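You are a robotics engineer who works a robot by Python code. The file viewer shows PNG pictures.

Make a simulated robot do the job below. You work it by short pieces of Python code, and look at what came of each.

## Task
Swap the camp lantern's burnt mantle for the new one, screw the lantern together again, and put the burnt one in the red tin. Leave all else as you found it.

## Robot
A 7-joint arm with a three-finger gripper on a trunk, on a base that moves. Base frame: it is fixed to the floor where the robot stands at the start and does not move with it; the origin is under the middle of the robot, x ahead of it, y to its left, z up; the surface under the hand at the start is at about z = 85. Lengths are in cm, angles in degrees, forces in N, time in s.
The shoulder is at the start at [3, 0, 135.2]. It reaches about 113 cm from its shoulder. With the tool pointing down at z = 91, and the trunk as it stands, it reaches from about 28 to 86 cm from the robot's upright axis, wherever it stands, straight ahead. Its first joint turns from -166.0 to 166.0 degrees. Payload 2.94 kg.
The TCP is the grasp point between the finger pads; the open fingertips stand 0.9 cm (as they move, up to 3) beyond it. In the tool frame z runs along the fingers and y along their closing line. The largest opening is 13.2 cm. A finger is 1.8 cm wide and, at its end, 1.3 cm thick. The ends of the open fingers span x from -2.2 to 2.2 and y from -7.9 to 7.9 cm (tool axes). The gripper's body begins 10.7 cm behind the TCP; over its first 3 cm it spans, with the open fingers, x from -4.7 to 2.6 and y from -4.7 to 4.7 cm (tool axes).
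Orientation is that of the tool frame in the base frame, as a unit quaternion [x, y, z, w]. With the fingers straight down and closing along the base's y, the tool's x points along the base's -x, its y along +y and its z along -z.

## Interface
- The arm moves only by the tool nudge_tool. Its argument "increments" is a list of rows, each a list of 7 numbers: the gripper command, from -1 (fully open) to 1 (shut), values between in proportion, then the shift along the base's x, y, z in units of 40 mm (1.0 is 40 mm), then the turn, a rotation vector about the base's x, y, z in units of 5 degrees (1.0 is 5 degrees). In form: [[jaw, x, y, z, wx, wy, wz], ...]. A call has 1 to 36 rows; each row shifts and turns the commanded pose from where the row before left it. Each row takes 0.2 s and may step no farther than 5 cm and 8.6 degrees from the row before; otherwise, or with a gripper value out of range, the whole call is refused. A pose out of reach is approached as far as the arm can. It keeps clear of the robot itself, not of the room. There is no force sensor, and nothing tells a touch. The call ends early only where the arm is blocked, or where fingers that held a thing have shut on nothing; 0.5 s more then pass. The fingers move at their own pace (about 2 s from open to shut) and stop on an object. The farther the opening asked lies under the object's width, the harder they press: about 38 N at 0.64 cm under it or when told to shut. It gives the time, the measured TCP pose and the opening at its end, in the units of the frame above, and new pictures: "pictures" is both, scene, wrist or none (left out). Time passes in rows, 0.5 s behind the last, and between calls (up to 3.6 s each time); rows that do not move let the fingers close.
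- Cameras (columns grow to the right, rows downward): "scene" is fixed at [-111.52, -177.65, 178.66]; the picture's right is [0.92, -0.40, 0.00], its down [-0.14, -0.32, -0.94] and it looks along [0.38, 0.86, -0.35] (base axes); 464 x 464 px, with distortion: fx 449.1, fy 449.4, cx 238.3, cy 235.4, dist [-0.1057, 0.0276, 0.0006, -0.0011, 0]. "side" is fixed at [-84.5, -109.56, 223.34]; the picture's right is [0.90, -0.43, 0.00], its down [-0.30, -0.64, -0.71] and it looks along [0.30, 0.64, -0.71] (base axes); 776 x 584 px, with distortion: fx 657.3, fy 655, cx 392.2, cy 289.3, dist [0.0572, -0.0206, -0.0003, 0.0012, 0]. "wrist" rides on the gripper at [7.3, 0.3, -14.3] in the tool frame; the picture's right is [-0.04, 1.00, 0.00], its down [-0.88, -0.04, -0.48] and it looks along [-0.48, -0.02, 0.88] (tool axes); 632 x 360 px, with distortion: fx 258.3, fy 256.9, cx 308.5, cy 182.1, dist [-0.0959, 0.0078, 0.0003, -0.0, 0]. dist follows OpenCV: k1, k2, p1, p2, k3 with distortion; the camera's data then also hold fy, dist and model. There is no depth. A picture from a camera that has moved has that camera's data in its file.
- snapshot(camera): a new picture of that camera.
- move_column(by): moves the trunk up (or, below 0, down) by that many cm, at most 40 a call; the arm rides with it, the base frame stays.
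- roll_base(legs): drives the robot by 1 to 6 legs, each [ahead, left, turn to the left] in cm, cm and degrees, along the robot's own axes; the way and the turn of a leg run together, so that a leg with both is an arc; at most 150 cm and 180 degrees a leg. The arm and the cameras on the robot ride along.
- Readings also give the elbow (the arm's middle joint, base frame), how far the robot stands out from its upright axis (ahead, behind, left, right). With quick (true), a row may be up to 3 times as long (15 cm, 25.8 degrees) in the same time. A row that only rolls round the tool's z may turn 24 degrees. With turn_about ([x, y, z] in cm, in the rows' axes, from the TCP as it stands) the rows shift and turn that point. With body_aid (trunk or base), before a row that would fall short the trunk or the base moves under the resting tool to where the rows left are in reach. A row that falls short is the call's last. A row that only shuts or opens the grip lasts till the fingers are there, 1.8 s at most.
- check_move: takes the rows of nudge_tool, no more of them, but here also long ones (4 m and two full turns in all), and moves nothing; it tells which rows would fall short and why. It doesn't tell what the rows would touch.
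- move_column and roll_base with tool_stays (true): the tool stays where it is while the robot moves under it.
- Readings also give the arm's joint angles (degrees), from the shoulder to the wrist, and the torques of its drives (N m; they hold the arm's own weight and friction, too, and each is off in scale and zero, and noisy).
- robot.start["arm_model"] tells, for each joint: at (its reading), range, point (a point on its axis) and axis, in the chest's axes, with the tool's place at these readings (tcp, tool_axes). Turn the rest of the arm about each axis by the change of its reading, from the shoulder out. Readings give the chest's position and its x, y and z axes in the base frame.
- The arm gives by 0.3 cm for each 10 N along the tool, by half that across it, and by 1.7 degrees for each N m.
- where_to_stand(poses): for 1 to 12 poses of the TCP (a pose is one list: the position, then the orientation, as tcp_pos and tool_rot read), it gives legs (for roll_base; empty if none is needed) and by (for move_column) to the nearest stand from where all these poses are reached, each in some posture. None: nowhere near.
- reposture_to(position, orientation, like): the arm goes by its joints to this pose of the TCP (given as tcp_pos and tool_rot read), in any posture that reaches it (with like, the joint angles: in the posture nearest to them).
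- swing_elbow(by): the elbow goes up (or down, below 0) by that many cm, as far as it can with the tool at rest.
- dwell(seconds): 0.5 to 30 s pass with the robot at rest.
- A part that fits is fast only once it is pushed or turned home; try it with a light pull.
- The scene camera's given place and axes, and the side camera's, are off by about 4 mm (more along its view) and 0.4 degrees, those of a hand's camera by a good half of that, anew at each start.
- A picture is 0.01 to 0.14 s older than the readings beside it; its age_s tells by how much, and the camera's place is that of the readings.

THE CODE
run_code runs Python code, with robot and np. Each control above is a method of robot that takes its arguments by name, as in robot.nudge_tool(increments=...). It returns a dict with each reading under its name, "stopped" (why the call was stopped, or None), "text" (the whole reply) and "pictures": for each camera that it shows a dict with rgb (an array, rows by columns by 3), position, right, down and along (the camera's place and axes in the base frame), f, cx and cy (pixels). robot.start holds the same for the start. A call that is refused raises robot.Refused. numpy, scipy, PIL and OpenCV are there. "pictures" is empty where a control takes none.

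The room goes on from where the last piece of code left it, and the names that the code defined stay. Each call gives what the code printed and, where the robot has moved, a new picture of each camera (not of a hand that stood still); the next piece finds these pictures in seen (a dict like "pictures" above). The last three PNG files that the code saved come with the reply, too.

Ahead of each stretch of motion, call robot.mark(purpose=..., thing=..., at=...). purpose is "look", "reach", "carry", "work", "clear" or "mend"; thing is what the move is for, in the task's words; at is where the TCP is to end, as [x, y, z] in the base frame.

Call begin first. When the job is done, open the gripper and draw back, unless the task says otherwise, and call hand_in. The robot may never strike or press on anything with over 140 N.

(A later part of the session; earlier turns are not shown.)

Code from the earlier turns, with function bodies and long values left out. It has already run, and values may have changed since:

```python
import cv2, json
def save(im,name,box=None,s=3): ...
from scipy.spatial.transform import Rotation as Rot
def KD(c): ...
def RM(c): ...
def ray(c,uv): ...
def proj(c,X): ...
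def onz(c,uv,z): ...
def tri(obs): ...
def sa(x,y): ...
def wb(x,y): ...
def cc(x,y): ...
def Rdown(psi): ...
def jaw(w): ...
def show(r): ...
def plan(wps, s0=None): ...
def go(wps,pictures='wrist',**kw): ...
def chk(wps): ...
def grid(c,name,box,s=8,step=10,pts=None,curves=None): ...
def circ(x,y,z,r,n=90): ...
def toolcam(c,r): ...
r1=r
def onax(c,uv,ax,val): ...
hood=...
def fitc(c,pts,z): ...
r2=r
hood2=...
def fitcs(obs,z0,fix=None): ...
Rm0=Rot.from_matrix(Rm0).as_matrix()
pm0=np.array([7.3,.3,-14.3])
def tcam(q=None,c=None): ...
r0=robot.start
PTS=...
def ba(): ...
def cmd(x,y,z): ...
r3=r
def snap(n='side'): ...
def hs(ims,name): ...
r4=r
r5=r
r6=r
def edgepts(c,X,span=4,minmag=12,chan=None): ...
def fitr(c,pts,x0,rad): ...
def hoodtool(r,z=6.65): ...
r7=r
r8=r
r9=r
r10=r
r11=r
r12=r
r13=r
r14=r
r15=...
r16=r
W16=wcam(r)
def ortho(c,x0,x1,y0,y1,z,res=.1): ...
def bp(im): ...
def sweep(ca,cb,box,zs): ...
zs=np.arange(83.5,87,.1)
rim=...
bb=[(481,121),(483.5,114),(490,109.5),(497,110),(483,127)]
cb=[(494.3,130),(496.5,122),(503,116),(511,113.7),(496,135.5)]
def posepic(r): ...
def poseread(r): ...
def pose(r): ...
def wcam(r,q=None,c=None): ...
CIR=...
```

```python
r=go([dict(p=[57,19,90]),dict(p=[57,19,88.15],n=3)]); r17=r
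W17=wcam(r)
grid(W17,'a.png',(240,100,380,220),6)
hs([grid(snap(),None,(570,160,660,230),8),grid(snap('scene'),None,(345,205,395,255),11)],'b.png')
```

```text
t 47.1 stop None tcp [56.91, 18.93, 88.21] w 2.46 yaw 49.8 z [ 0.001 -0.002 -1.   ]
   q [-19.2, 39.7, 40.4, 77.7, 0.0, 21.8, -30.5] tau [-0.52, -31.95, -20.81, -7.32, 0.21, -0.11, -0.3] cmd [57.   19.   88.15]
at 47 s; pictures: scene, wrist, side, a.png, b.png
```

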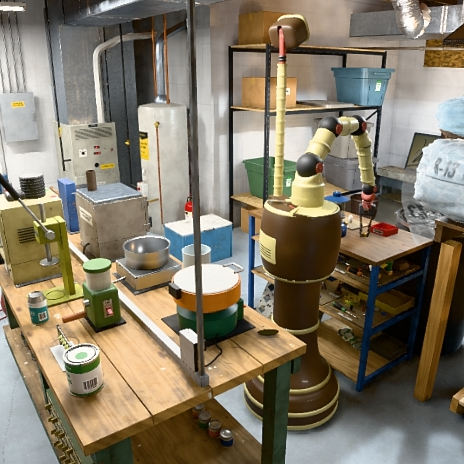

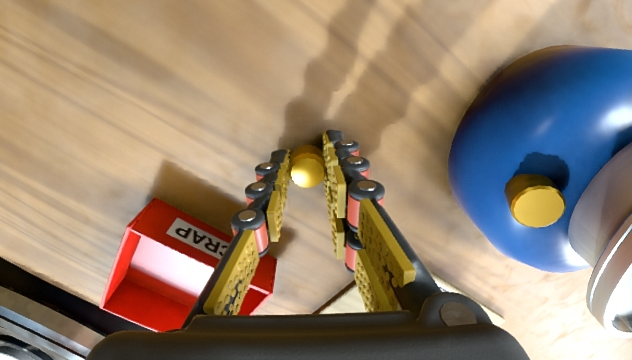

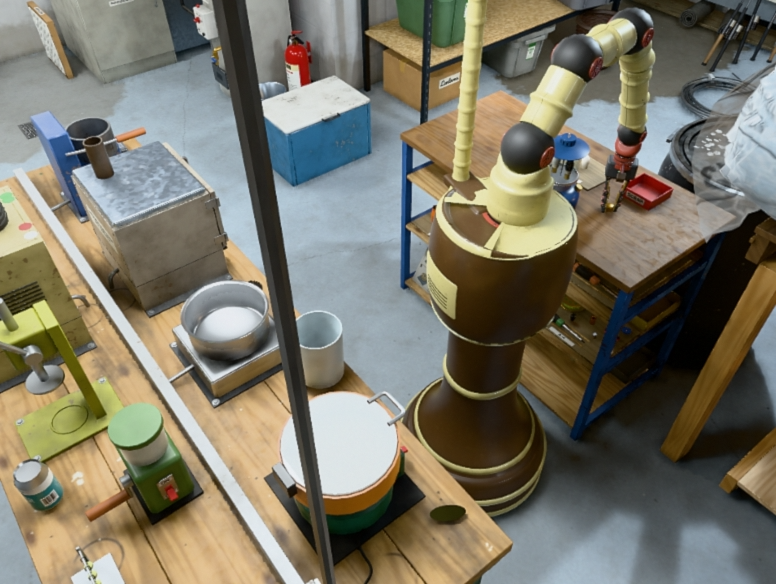

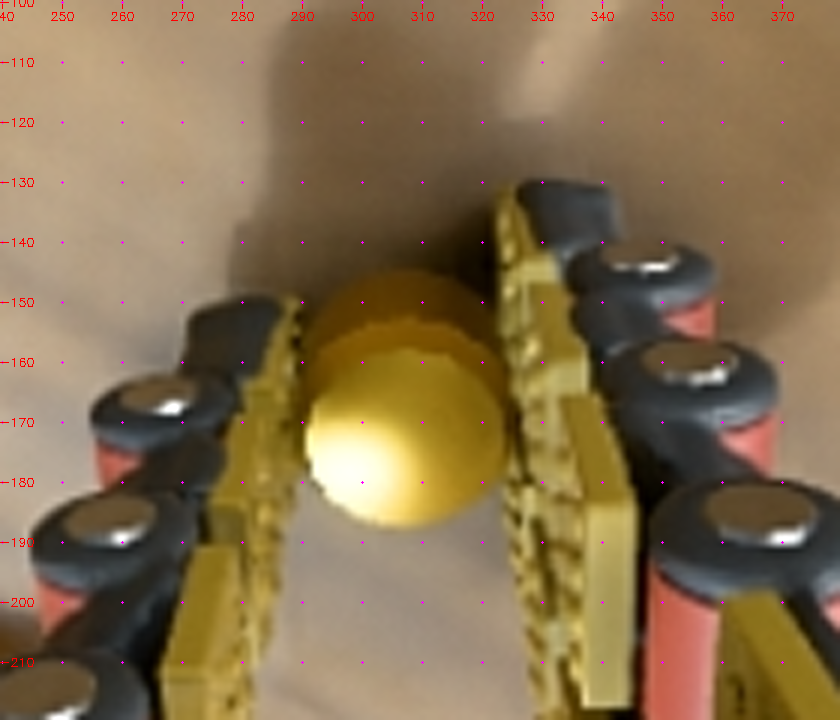

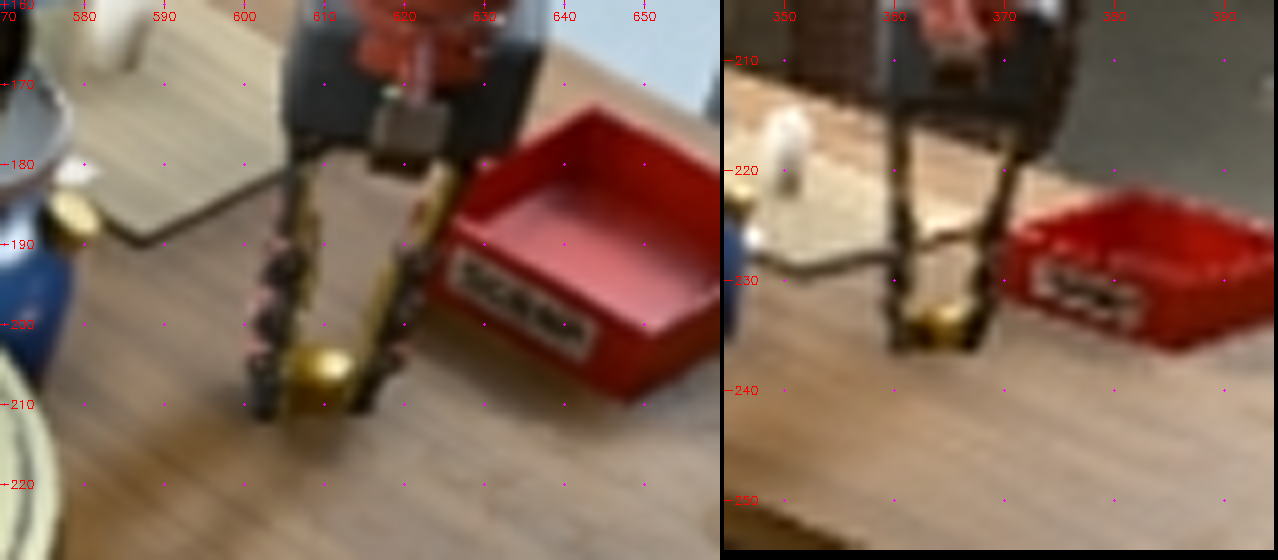

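```python
grid(W17,'a.png',(90,180,370,330),4)
W16=wcam(r16)
print(tri([(W17,(155,197.5)),(W16,(211,138.3))]))
print(tri([(W17,(155,197.5))]+[(wcam(a),uv) for a,uv in PTS[8]]))
print(tri([(W17,(277,258.5))]+[(wcam(a),uv) for a,uv in PTS[9]]))
print(tri([(W17,(127,226.5))]+[(wcam(a),uv) for a,uv in PTS[2]]))
for a in (r0,r1,r16,r15): print(sweep(wcam(a),W17,(56,65,2,11),zs))
print(pose(r17)[0])
```

```text
(array([68.78, 12.86, 84.69]), [array([-1. , -0.7]), array([0.6, 0.5])])
(array([68.84, 12.83, 84.9 ]), [array([-2.9,  0.8]), array([-0.5,  1.2]), array([-1.6, -2.3]), array([1., 0.]), array([-1.2, -1.3])])
(array([65.95, 24.56, 85.17]), [array([-0.8,  2.1]), array([-1., -1.]), array([-0.5, -1.3]), array([-0.1, -0.6])])
(array([68.69, 12.89, 88.86]), [array([-1.1,  0.6]), array([0.9, 0.6]), array([-0.6, -1.1]), array([-0.5,  0.9]), array([-1.2, -2.6])])
(np.float64(83.5), 0.04)
(np.float64(85.8), 0.14)
(np.float64(83.5), 0.03)
(np.float64(86.3), 0.21)
[56.8810201  18.92661875 88.19976807]
at 47 s; pictures: a.png
```

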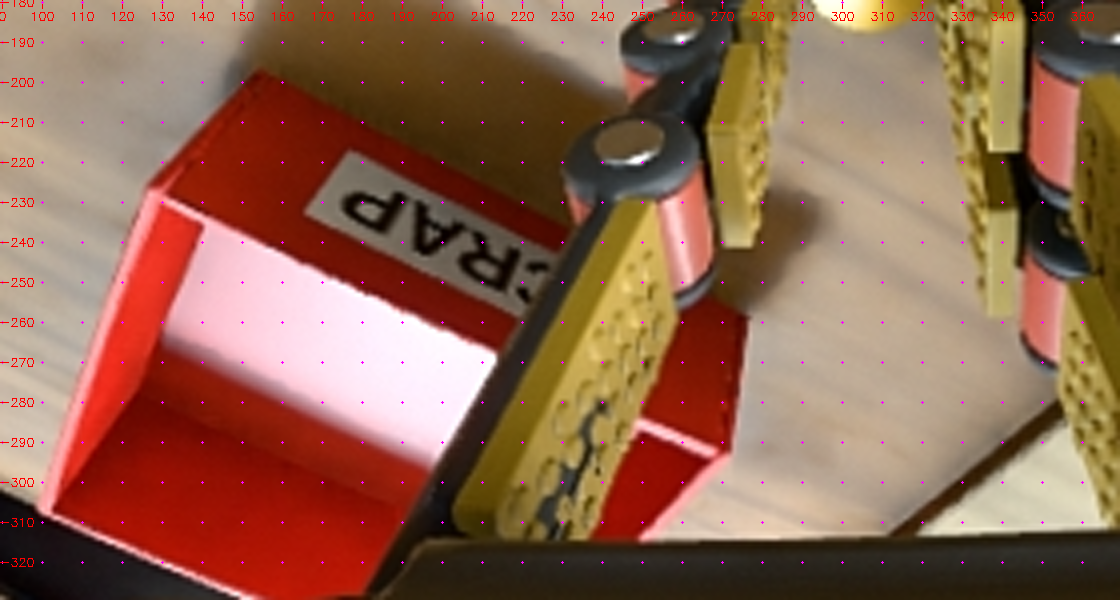

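```python
r=go([dict(p=[57,19,87.85])]); r18=r
print(pose(r18)[0])
def shift(a,b,box):
    A=a['rgb'][box[1]:box[3],box[0]:box[2]].astype(np.float32).mean(2);B=b['rgb'][box[1]:box[3],box[0]:box[2]].astype(np.float32).mean(2)
    M=np.eye(2,3,dtype=np.float32)
    cc_,M=cv2.findTransformECC(A,B,M,cv2.MOTION_TRANSLATION,(3,100,1e-6),None,3); return M[:,2].round(2),round(cc_,3)
print(shift(W17,wcam(r18),(120,190,200,260)))
c=dict(W17); c['position']=c['position']-[0,0,.3]; print(proj(c,[68.5,14,87])-proj(W17,[68.5,14,87]))
```

```text
t 47.8 stop None tcp [56.98, 18.95, 87.86] w 2.46 yaw 49.8 z [ 0.  0. -1.]
   q [-19.2, 40.1, 40.4, 77.4, 0.0, 21.7, -30.6] tau [0.63, -31.34, -20.51, -6.13, 0.26, -0.03, -0.21] cmd [57.   19.   87.85]
[56.99921657 18.97562069 87.95252413]
(array([-1.45,  1.85], dtype=float32), 0.99)
[[-1.95120645  2.33609874]]
at 48 s; pictures: scene, wrist, side
```

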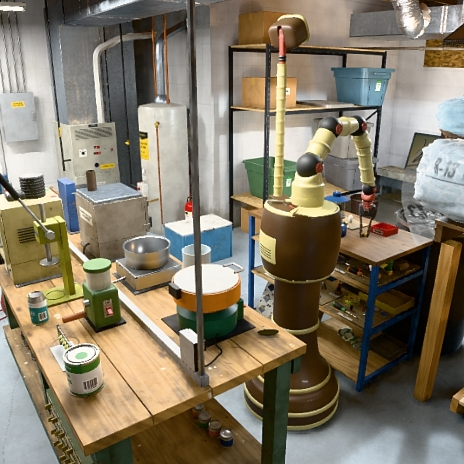

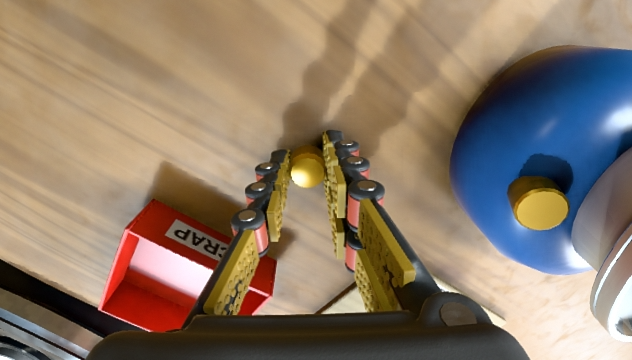

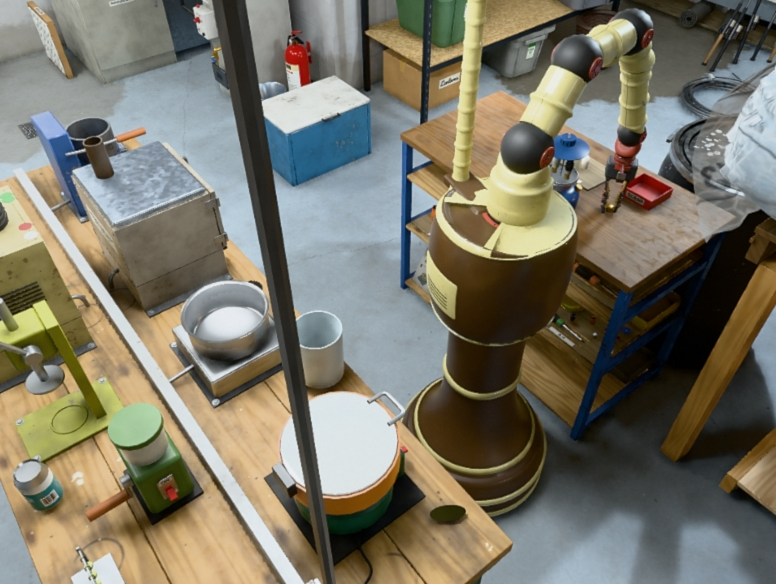

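```python
AX=np.array([43.08,30.27])
W15=wcam(r15)
robot.mark(purpose='clear',thing="lantern's top nut",at=[57,19,95])
r=go([dict(w=4.0)]); r19=r
print('nut shift',shift(wcam(r18),wcam(r19),(294,148,320,190)),'scene',shift(wcam(r18),wcam(r19),(120,190,200,260)))
robot.mark(purpose='reach',thing="lantern's hood",at=[43.08,30.27,111.8])
r=go([dict(p=[57,19,93],n=2),dict(p=[55.5,20,110],w=6,R=Rdown(35)),dict(p=[52,23,116.5],w=6.6,R=Rdown(22)),dict(p=[46,28,117.3],R=Rdown(12)),dict(p=[43.1,30.28,116],n=2)]); r20=r
W20=wcam(r); p,R=pose(r); h=hoodtool(r,9.1); print(h,p+R@h[0])
grid(W20,'a.png',(240,90,380,200),7,curves=[circ(*AX,110.58,2.39),circ(*AX,108.7,2.39)])
grid(wcam(r1),'b.png',(420,90,500,160),9,curves=[circ(43.25,30.25,110.7,2.39),circ(43.25,30.25,108.8,2.39)])
```

```text
t 48.5 stop None tcp [56.97, 18.79, 87.97] w 4.01 yaw 49.7 z [ 0.  0. -1.]
   q [-19.1, 40.1, 40.4, 77.4, 0.0, 21.7, -30.6] tau [-2.03, -30.11, -19.81, -6.59, 0.26, 0.27, -0.21] cmd [57.   19.   87.85]
nut shift (array([ 0.2 , -0.97], dtype=float32), 0.983) scene (array([1.28, 0.59], dtype=float32), 0.997)
t 52.0 stop None tcp [43.12, 30.21, 115.93] w 6.63 yaw 11.7 z [ 0.002 -0.004 -1.   ]
   q [-37.1, 5.5, 34.3, 100.0, -0.3, 39.8, 25.6] tau [-0.75, -23.06, -21.45, -11.0, 0.2, 0.12, -0.15] cmd [ 43.1   30.28 116.  ]
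(array([-0.07 , -0.102,  8.93 ]), np.float64(0.014), 177) [ 43.19664294  30.12456468 107.00107274]
at 52 s; pictures: scene, wrist, side, a.png, b.png
```

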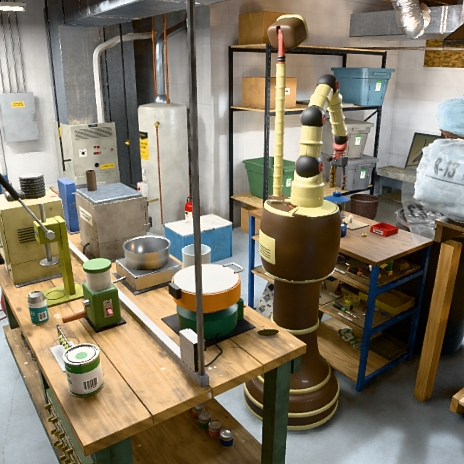

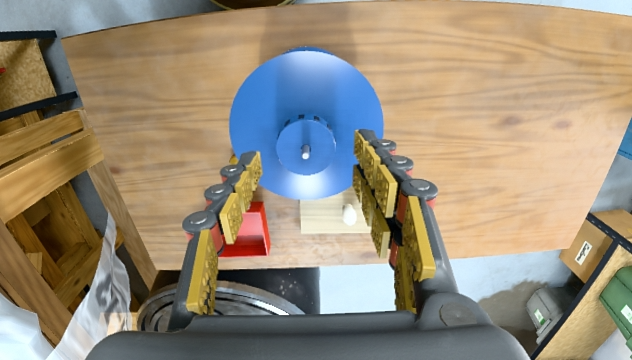

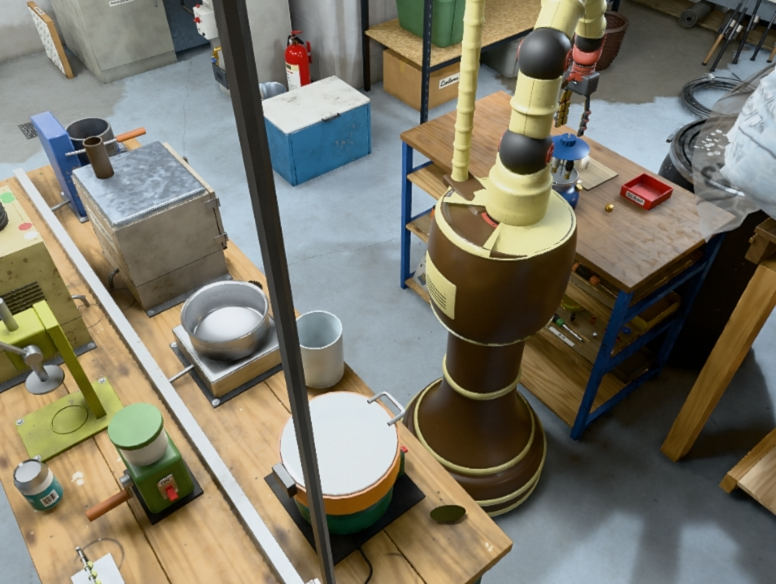

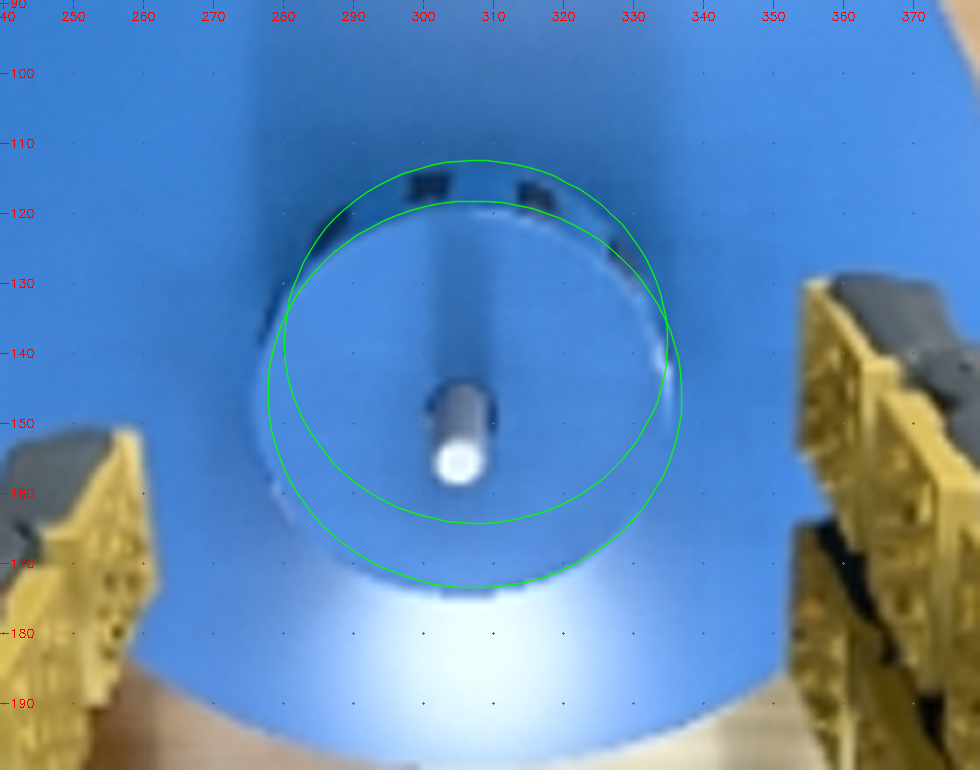

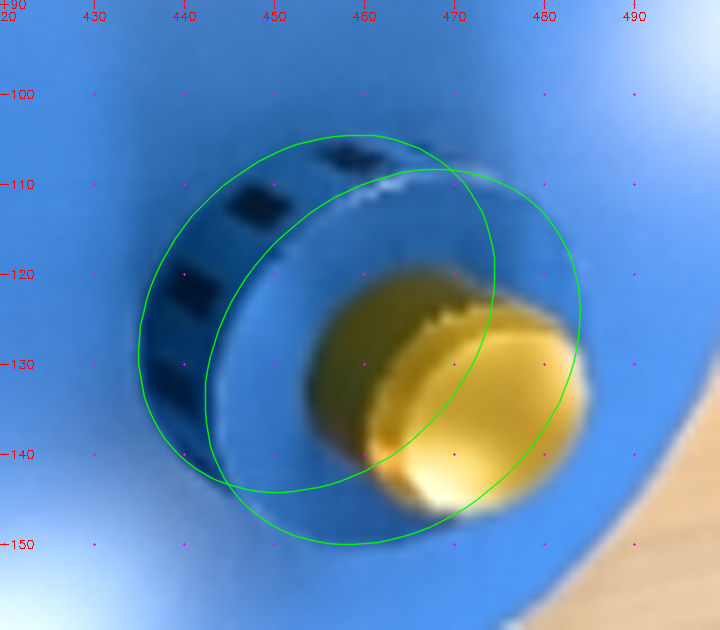

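```python
r=go([dict(p=[43.15,30.22,111.85],w=6.0,n=3),dict(w=4.2)]); r21=r
h21=hoodtool(r,4.85); p,R=pose(r); print(h21,p+R@h21[0])
HOOD=np.array([40.,53.])
robot.mark(purpose='carry',thing="lantern's hood",at=[40,53,90])
r=go([dict(p=[43.15,30.22,114],n=3),dict(p=[43.15,30.22,120],n=3)]); r22=r
h22=hoodtool(r,4.85); p,R=pose(r); print(h22,p+R@h22[0])
S22=snap();C22=snap('scene')
hs([grid(S22,None,(535,90,615,205),8),grid(C22,None,(315,160,365,230),13)],'b.png')
hs([grid(wcam(r21),None,(255,115,365,215),5),grid(wcam(r22),None,(255,115,365,215),5)],'a.png')
```

```text
t 53.6 stop None tcp [42.89, 30.14, 111.95] w 4.63 yaw 11.7 z [-0.002 -0.002 -1.   ]
   q [-37.0, 8.5, 36.6, 99.4, 0.0, 35.3, 25.3] tau [-0.3, -23.44, -21.56, -9.59, 0.29, -0.27, -0.13] cmd [ 43.15  30.22 111.85]
(array([-0.176,  0.05 ,  4.831]), np.float64(0.014), 171) [ 43.1082041   30.18546841 107.12655436]
t 55.3 stop None tcp [43.09, 30.0, 120.09] w 4.63 yaw 11.7 z [-0.002 -0.002 -1.   ]
   q [-36.9, 3.1, 31.9, 100.0, 0.0, 44.9, 25.2] tau [-1.07, -22.55, -21.66, -12.33, -0.09, -0.04, -0.11] cmd [ 43.15  30.22 120.  ]
(array([-0.179,  0.054,  4.825]), np.float64(0.019), 172) [ 43.22561382  30.18409437 115.28086574]
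at 55 s; pictures: scene, wrist, side, b.png, a.png
```

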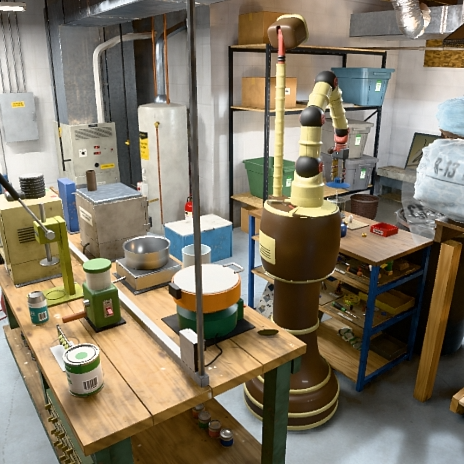

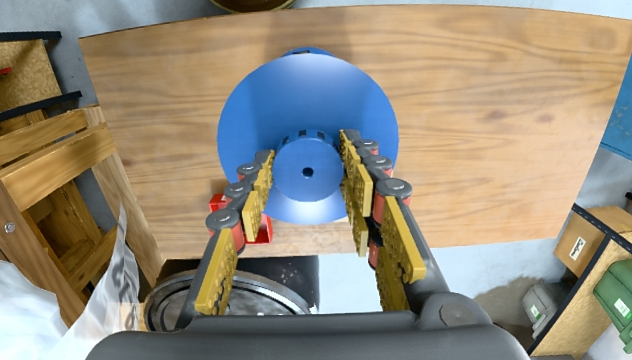

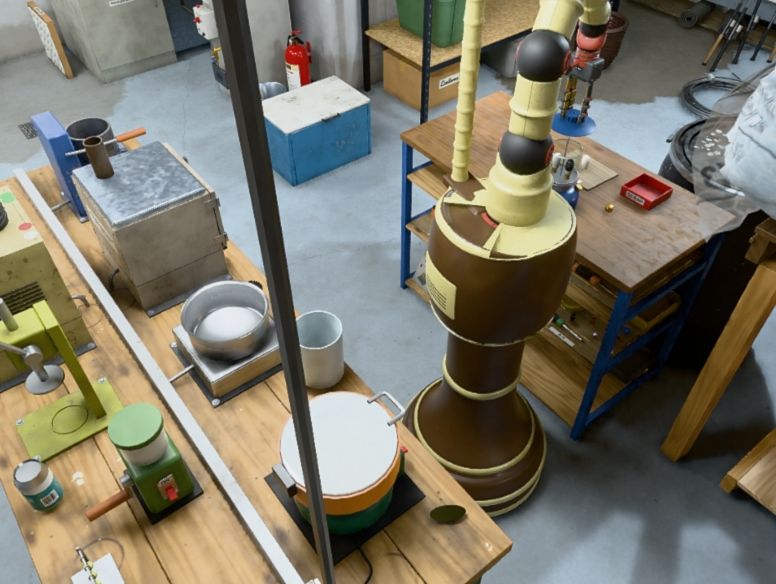

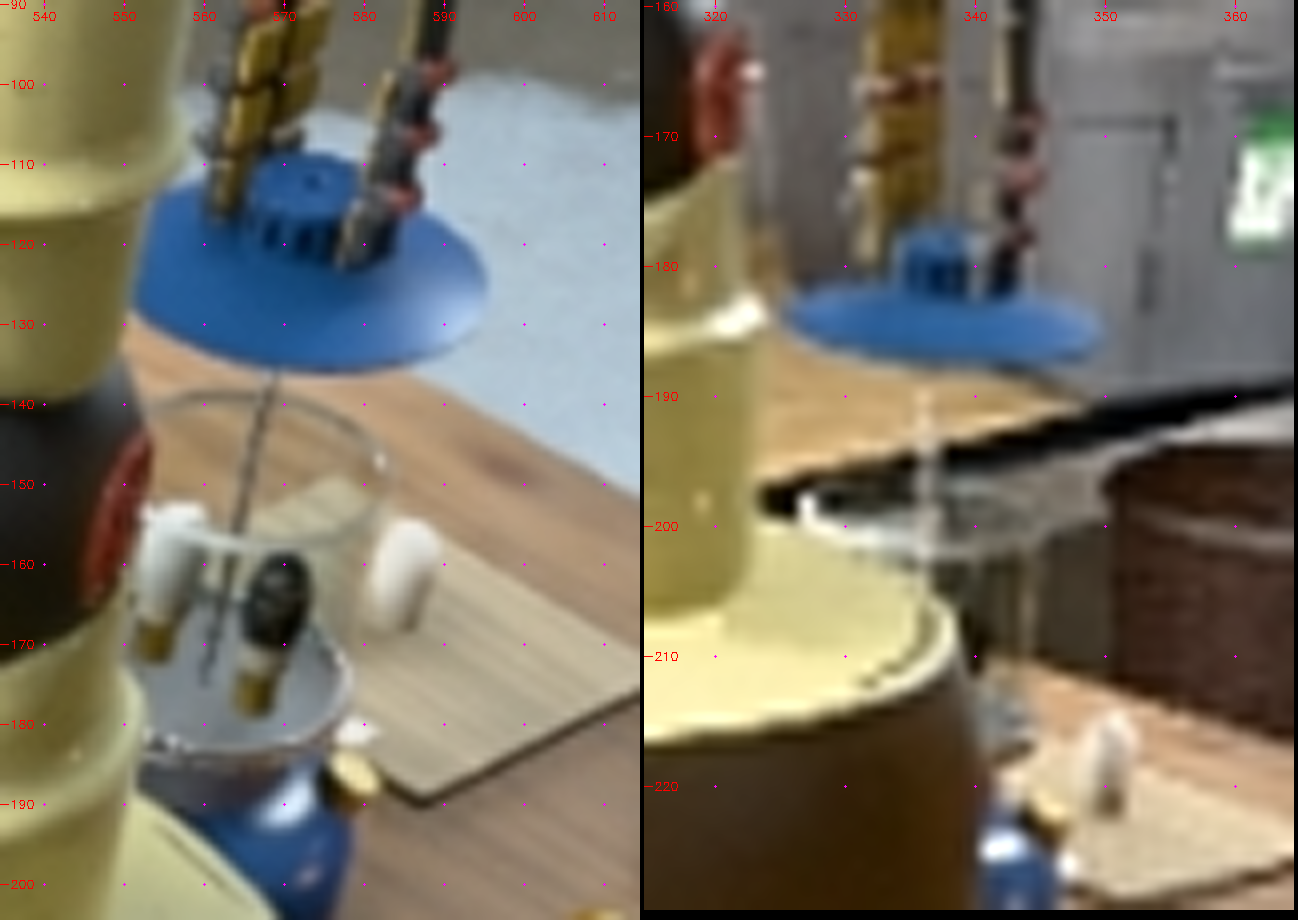

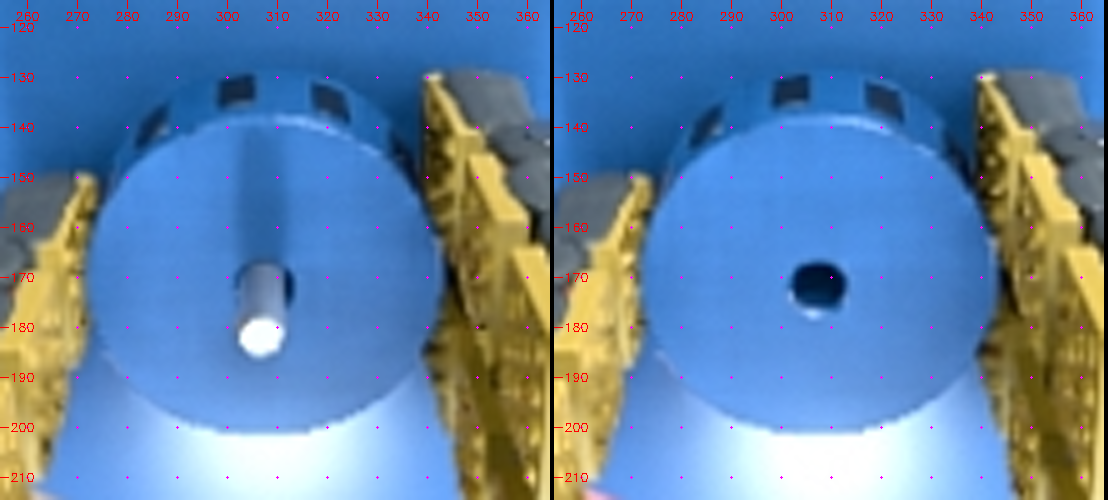

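```python
r=go([dict(p=[41,46,120]),dict(p=[40.2,51.5,116])]); r23=r
W23=wcam(r)
grid(W23,'a.png',(40,30,240,200),6)
```

```text
t 57.7 stop None tcp [40.01, 51.73, 115.96] w 4.63 yaw 11.7 z [-0.002 -0.002 -1.   ]
   q [-54.4, 22.8, 27.7, 79.7, 0.0, 49.5, 42.7] tau [0.83, -32.64, -24.14, -12.52, 0.04, -0.05, -0.19] cmd [ 40.2  51.5 116. ]
at 58 s; pictures: scene, wrist, side, a.png
```

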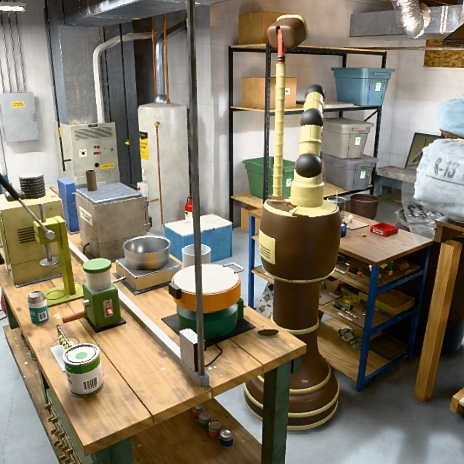

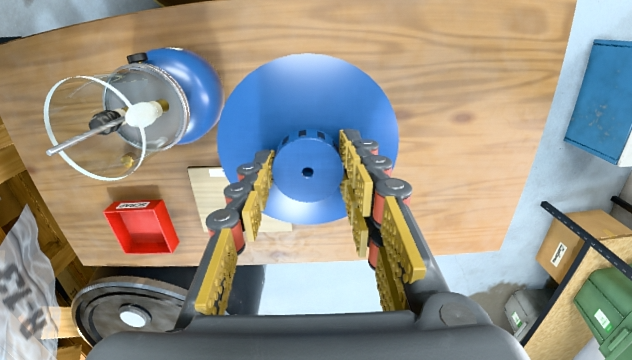

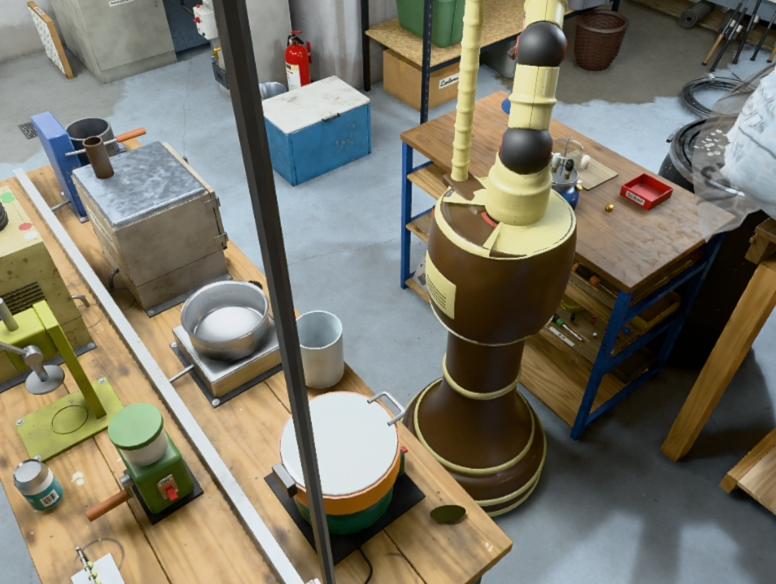

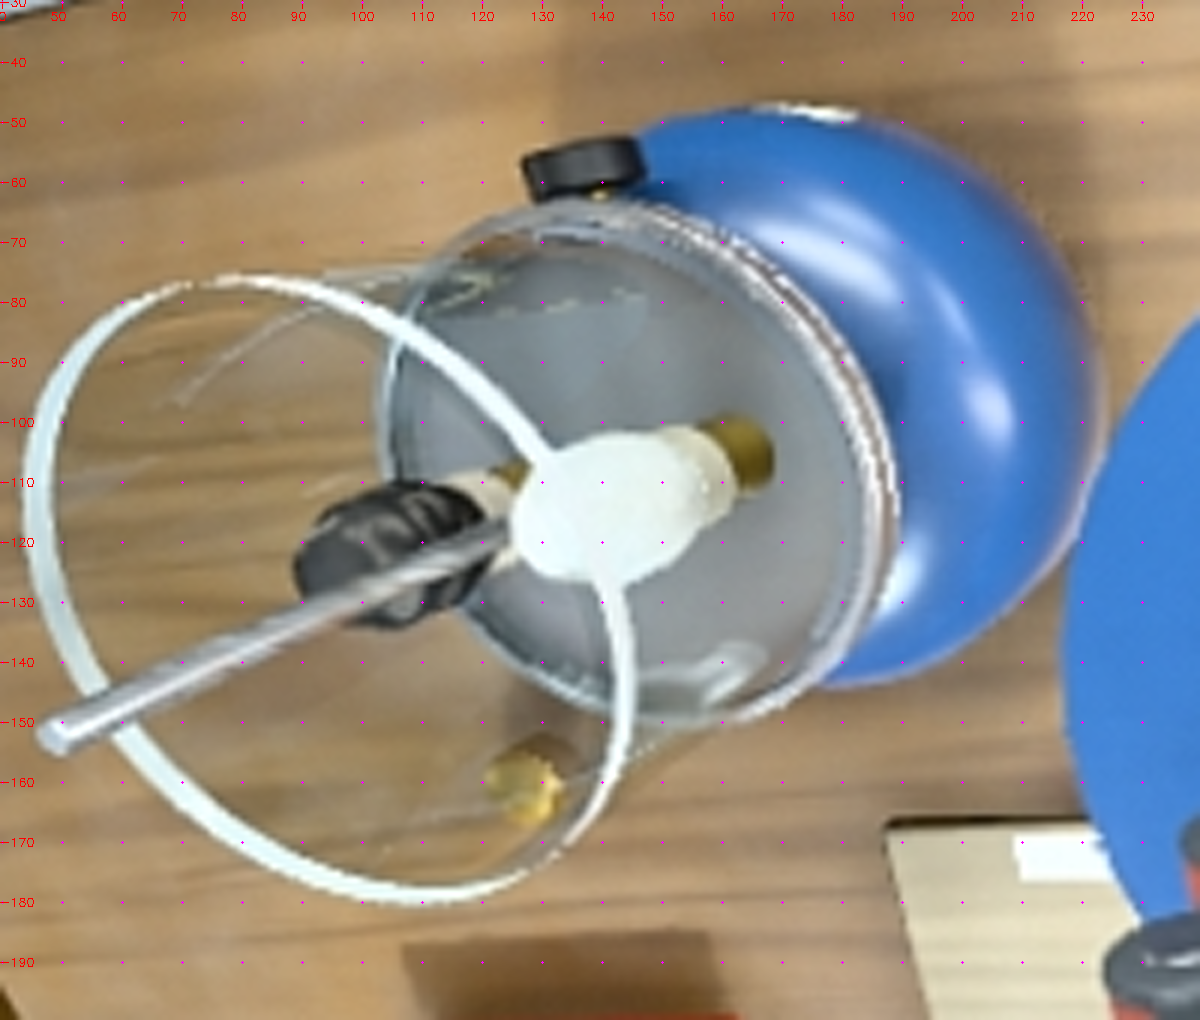

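```python
gl=[(43.5,113),(46,95),(54,83.5),(66,77),(80,75.2),(95,77),(110,83),(120,91),(130,102),(144.5,132),(145.7,146),(142.5,162),(133,173.5),(120,179.3),(108,180.5),(90,176.3),(70,164),(54,145),(46,128)]
for z in (106,106.5,107,107.5): print(z,fitc(W23,gl,z))
rim2=[(102.3,100),(106,82),(118,69),(140,62.7),(160,68.5),(172,78),(184,97),(187,115),(184,133),(172,146),(153,151),(135,147.5),(120,138)]
for z in (97,97.5,98): print(z,fitc(W23,rim2,z))
print(fitcs([(W16,rim),(W23,rim2)],97.5))
print('rod top',tri([(W23,(48.5,152.7)),(W20,(305,155.5))]))
gs=[(565,138.7),(575,140.5),(581.5,145.5),(582.5,150),(578,156),(568,159),(558,156.5),(555,140.5)]
for z in (106.5,107,107.5): print(z,fitc(S22,gs,z))
hsd=[(595.3,125.5),(592,132),(584,135.5),(574,136.2),(560,133),(552,126),(590,117.5),(557,113.5)]
for z in (114.8,115.2): print(z,fitc(S22,hsd,z))
grid(W16,'a.png',(490,60,632,290),5,curves=[circ(43.1,30.25,107.05,7.22),circ(43.1,30.25,106.85,7.22)])
```

```text
106 (array([43.31, 29.81,  5.82]), np.float64(0.061))
106.5 (array([43.09, 30.24,  5.7 ]), np.float64(0.059))
107 (array([42.87, 30.67,  5.58]), np.float64(0.058))
107.5 (array([42.65, 31.1 ,  5.46]), np.float64(0.057))
97 (array([43.14, 30.31,  6.  ]), np.float64(0.128))
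97.5 (array([42.98, 30.62,  5.91]), np.float64(0.126))
98 (array([42.82, 30.93,  5.82]), np.float64(0.124))
(array([42.98, 30.33, 97.13,  5.97]), np.float64(0.143))
rod top (array([ 43.18,  30.12, 112.01]), [array([0. , 0.5]), array([ 0. , -0.5])])
106.5 (array([43.03, 30.2 ,  5.59]), np.float64(0.272))
107 (array([42.49, 29.61,  5.56]), np.float64(0.271))
107.5 (array([41.94, 29.01,  5.54]), np.float64(0.27))
114.8 (array([44.09, 30.66,  7.02]), np.float64(0.183))
115.2 (array([43.62, 30.14,  6.99]), np.float64(0.183))
at 58 s; pictures: a.png
```

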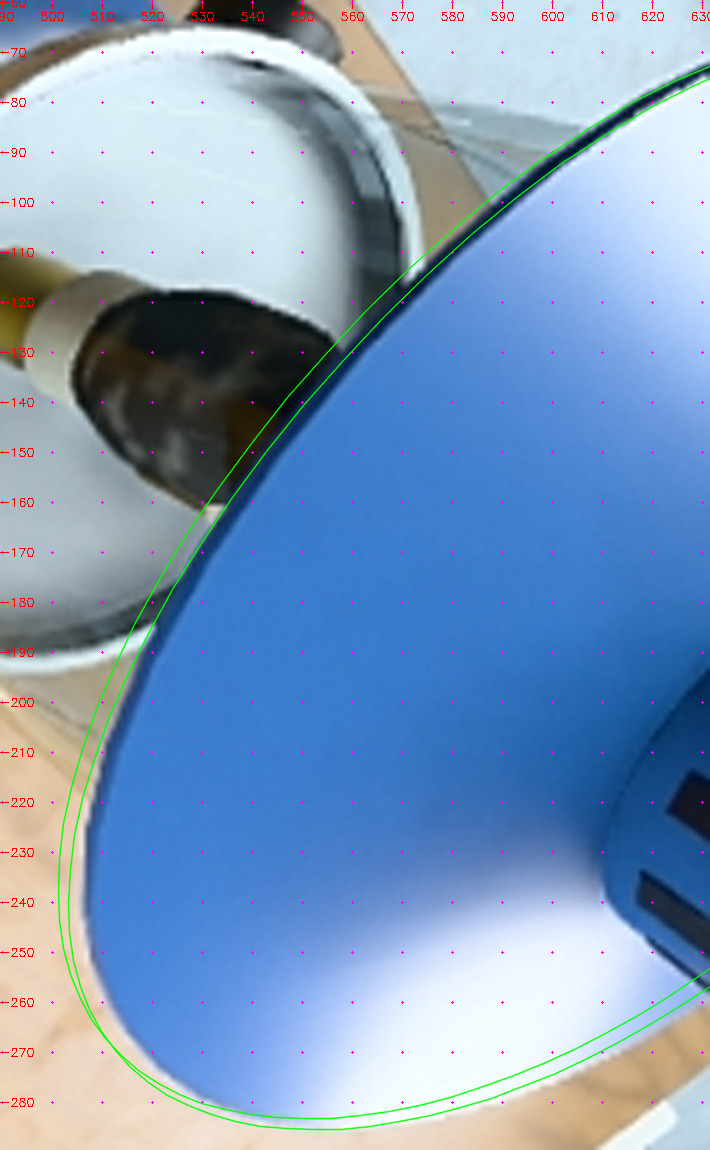

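```python
r=go([dict(p=[40,53,110]),dict(p=[40,53,92]),dict(p=[40,53,89.8],n=4)]); r24=r
print(hoodtool(r,4.85),pose(r)[0])
```

```text
t 60.4 stop None tcp [39.83, 53.11, 90.59] w 4.63 yaw 11.7 z [ 0.    -0.002 -1.   ]
   q [-55.3, 46.1, 33.8, 68.2, -0.1, 31.7, 43.7] tau [0.12, -27.88, -17.59, -7.83, 0.13, -1.29, -0.18] cmd [40.  53.  89.8]
(array([-0.165,  0.063,  4.799]), np.float64(0.013), 172) [39.85023208 53.17577671 90.58218974]
at 60 s; pictures: scene, wrist, side
```

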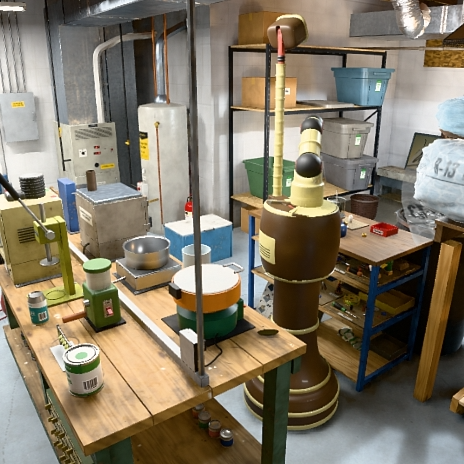

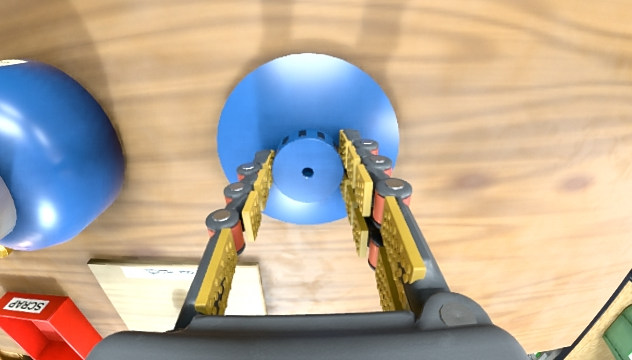

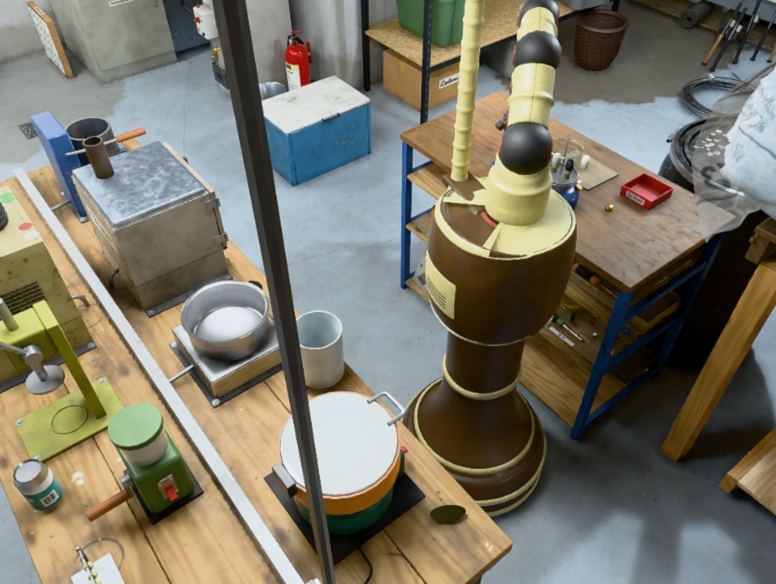

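```python
robot.mark(purpose='clear',thing="lantern's hood",at=[40,53,96])
r=go([dict(p=[40,53,90.5]),dict(w=6.2)]); r25=r
h25=hoodtool(r,4.85); p,R=pose(r); print(h25,p+R@h25[0])
robot.mark(purpose='reach',thing="lantern's glass",at=[43.1,30.25,105])
r=go([dict(p=[40,53,95],n=2),dict(p=[40.3,51.5,110],w=11),dict(p=[41,46,116],w=13.2),dict(p=[42.8,33,116.5]),dict(p=[43.15,30.25,114.5],n=2)]); r26=r
W26=wcam(r)
grid(W26,'a.png',(210,40,410,210),6,curves=[circ(43.1,30.25,106.7,5.62)])
```

```text
t 62.1 stop None tcp [40.0, 53.03, 90.67] w 6.2 yaw 11.7 z [-0.002 -0.004 -1.   ]
   q [-55.1, 45.5, 34.0, 68.9, -0.1, 31.4, 43.5] tau [-0.8, -35.1, -22.53, -8.39, 0.23, -0.25, -0.21] cmd [40.  53.  90.5]
(array([-0.244,  0.179,  4.774]), np.float64(0.022), 161) [40.125533   53.22441497 85.81276458]
t 65.8 stop None tcp [43.09, 30.31, 114.58] w 13.18 yaw 11.8 z [-0.002 -0.    -1.   ]
   q [-37.1, 6.6, 35.2, 99.5, 0.0, 38.5, 25.2] tau [-1.03, -23.62, -21.36, -10.05, 0.16, 0.04, -0.14] cmd [ 43.15  30.25 114.5 ]
at 66 s; pictures: scene, wrist, side, a.png
```

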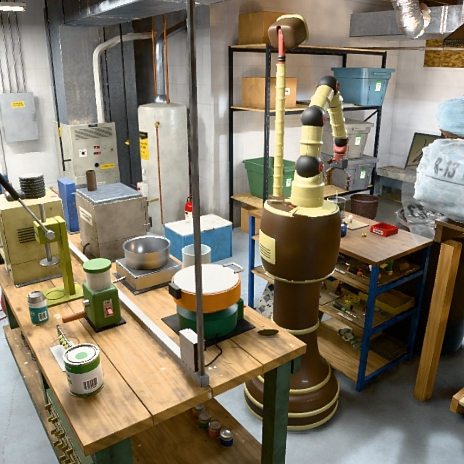

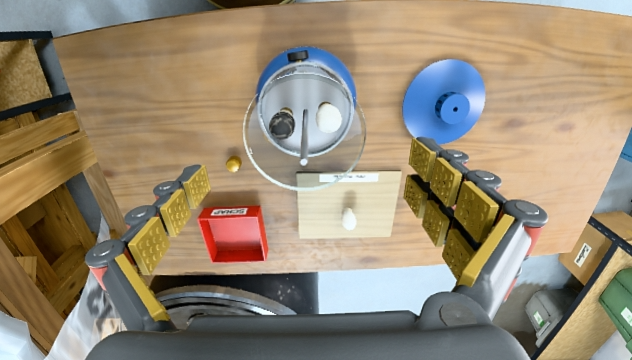

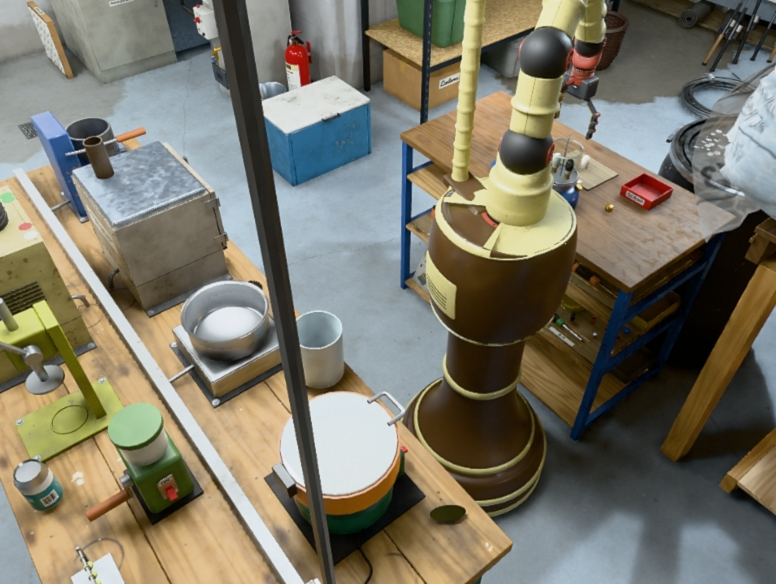

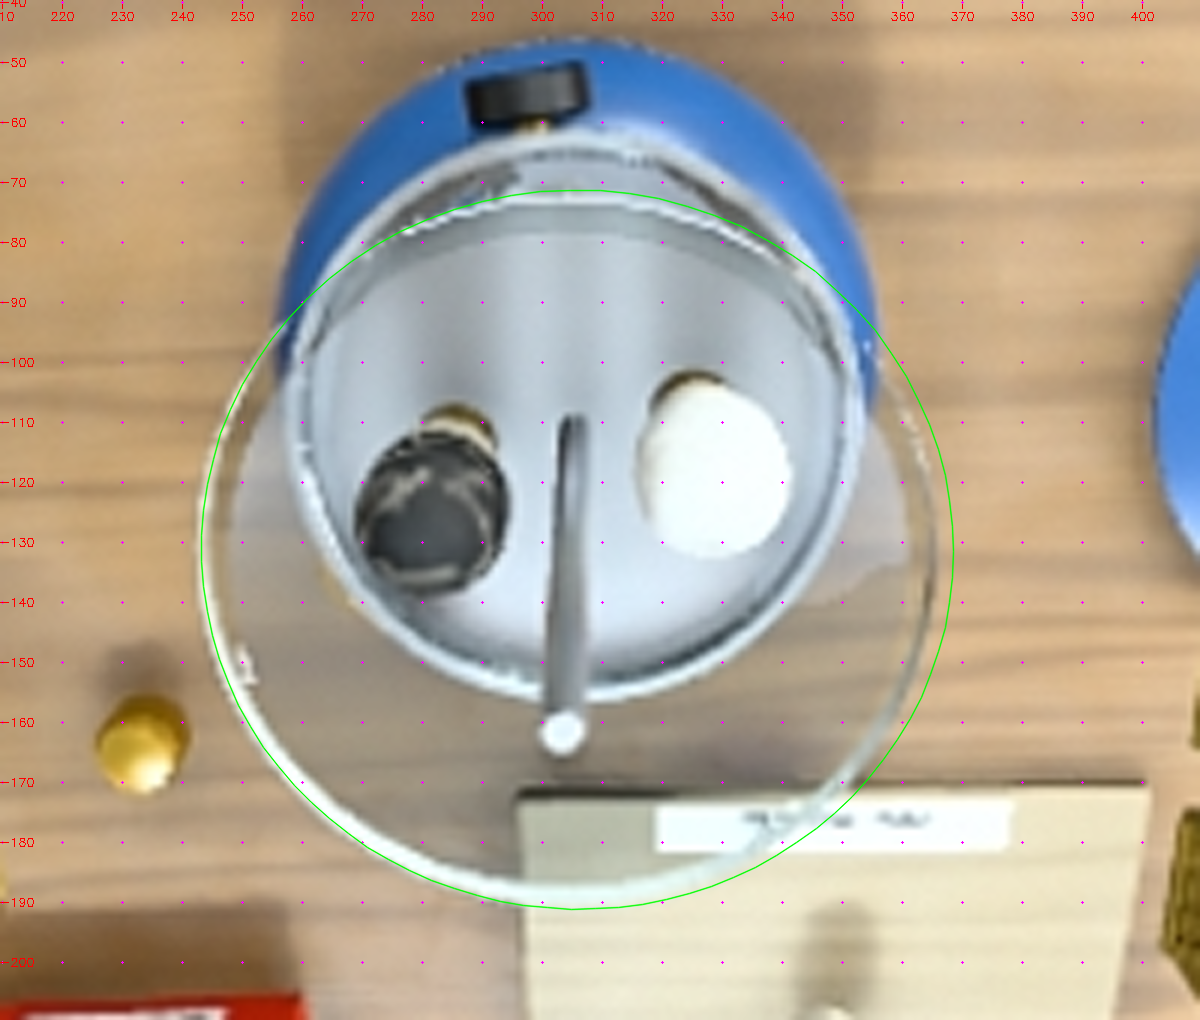

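```python
gl2=[(242.3,131),(246,110),(255,94.5),(275,78),(305,71.5),(335,78.5),(355,97),(363,113),(366,131),(363,150),(355,167),(340,181),(320,189),(300,190.5),(280,185.5),(260,172),(247,153)]
print(fitcs([(W23,gl),(W26,gl2)],106.7)); print(fitc(W26,gl2,106.7))
print('rod',onz(W26,(303.3,161.7),112.0),onax(tcam(),(303.3,161.7),2,2.55),pose(r26)[0])
r=go([dict(p=[43.15,30.1,109],n=2),dict(p=[43.15,30.1,104.8],n=3)]); r27=r
W27=wcam(r)
grid(W27,'a.png',(180,50,440,280),4,curves=[circ(43.1,30.15,106.7,5.55)])
```

```text
(array([ 43.17,  30.14, 106.38,   5.7 ]), np.float64(0.069))
(array([43.11, 30.13,  5.58]), np.float64(0.04))
rod [ 43.16552439  30.12772102 112.        ] [-0.0084341 -0.2285117  2.55     ] [ 43.09550172  30.34626119 114.59443174]
t 67.2 stop None tcp [43.07, 30.16, 104.91] w 13.18 yaw 11.7 z [ 0.    -0.004 -1.   ]
   q [-37.0, 14.4, 40.3, 97.0, -0.2, 28.1, 25.2] tau [-0.39, -24.84, -19.87, -8.29, 0.25, -0.1, -0.23] cmd [ 43.15  30.1  104.8 ]
at 67 s; pictures: scene, wrist, side, a.png
```

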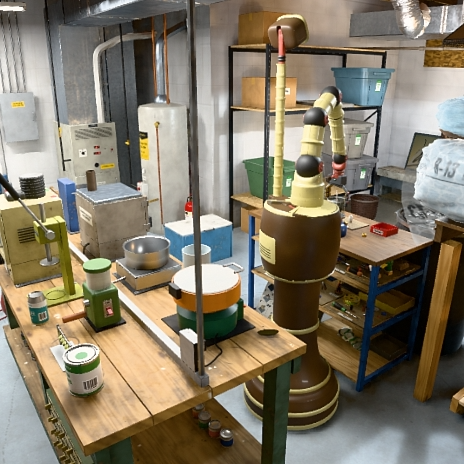

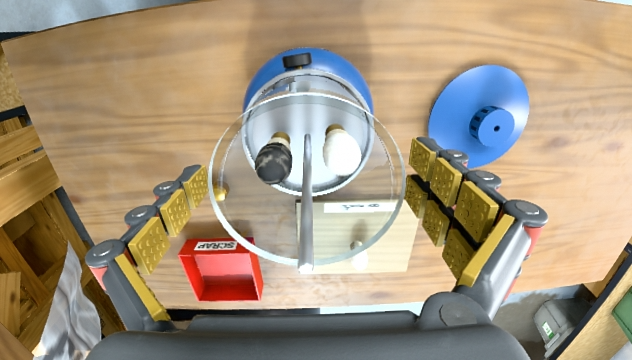

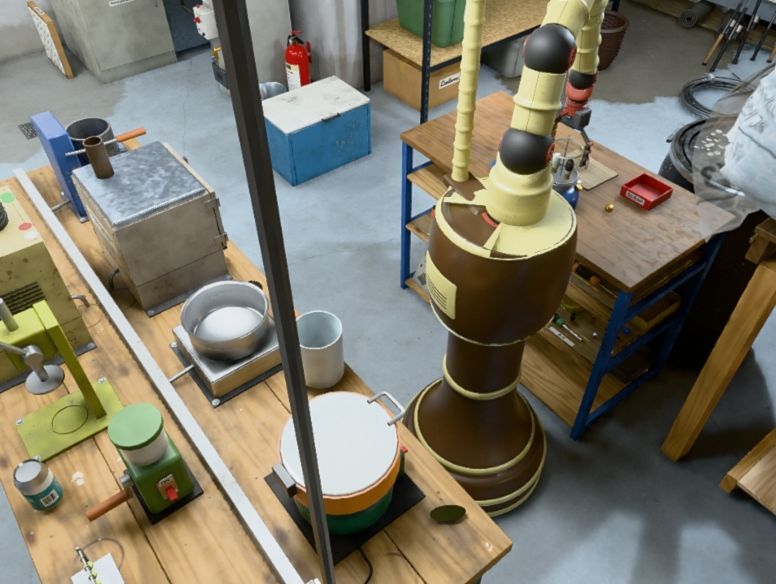

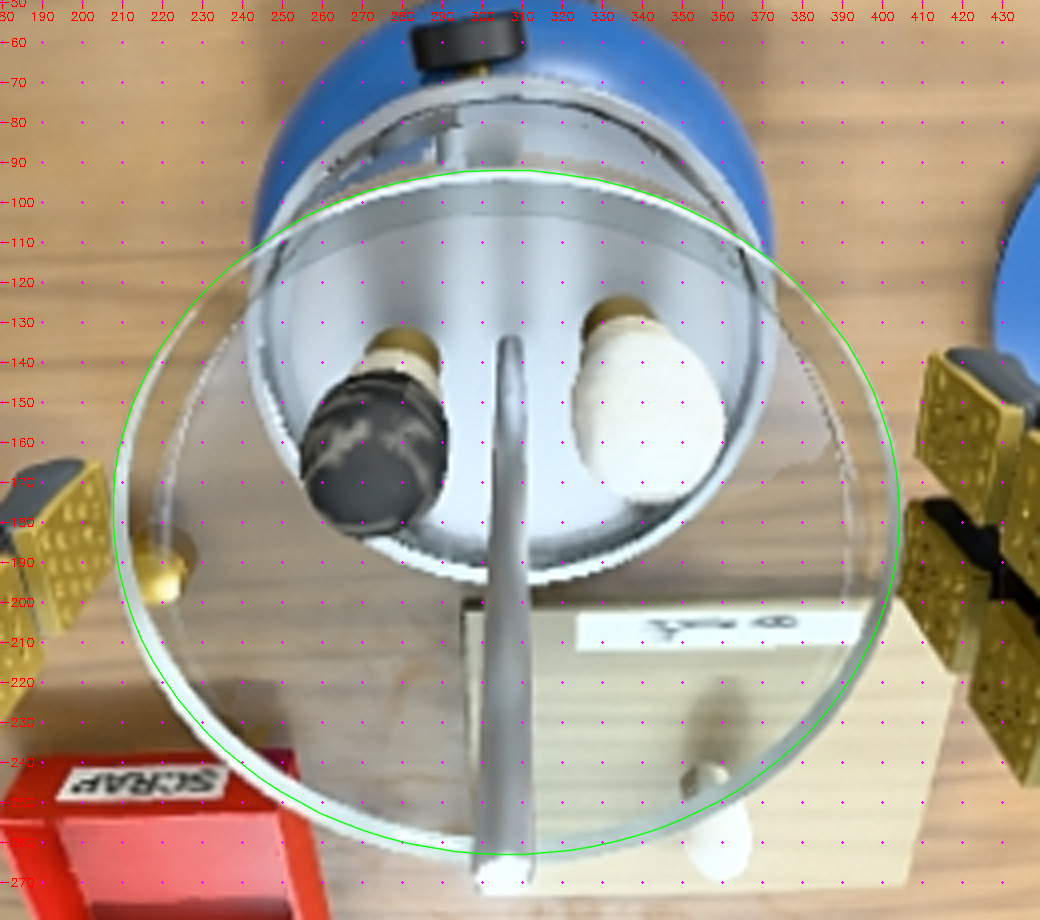

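```python
r=go([dict(w=10.85)]); r28=r
GL=np.array([51.,4.])
if r['gripper_width']>10.98:
    robot.mark(purpose='carry',thing="lantern's glass",at=[51,4,93.5])
    r=go([dict(p=[43.15,30.1,107],n=3)]); r29=r
    hs([grid(wcam(r28),None,(190,50,430,280),3),grid(wcam(r29),None,(190,50,430,280),3)],'a.png')
    hs([grid(snap(),None,(535,90,615,205),8),grid(snap('scene'),None,(315,160,365,230),13)],'b.png')
```

```text
t 68.1 stop None tcp [43.02, 30.19, 104.95] w 10.88 yaw 11.7 z [ 0.    -0.004 -1.   ]
   q [-37.0, 14.5, 40.3, 96.9, -0.2, 28.3, 25.3] tau [-0.75, -25.26, -21.5, -8.46, 0.15, 0.03, -0.12] cmd [ 43.15  30.1  104.8 ]
at 68 s; pictures: scene, wrist, side
```

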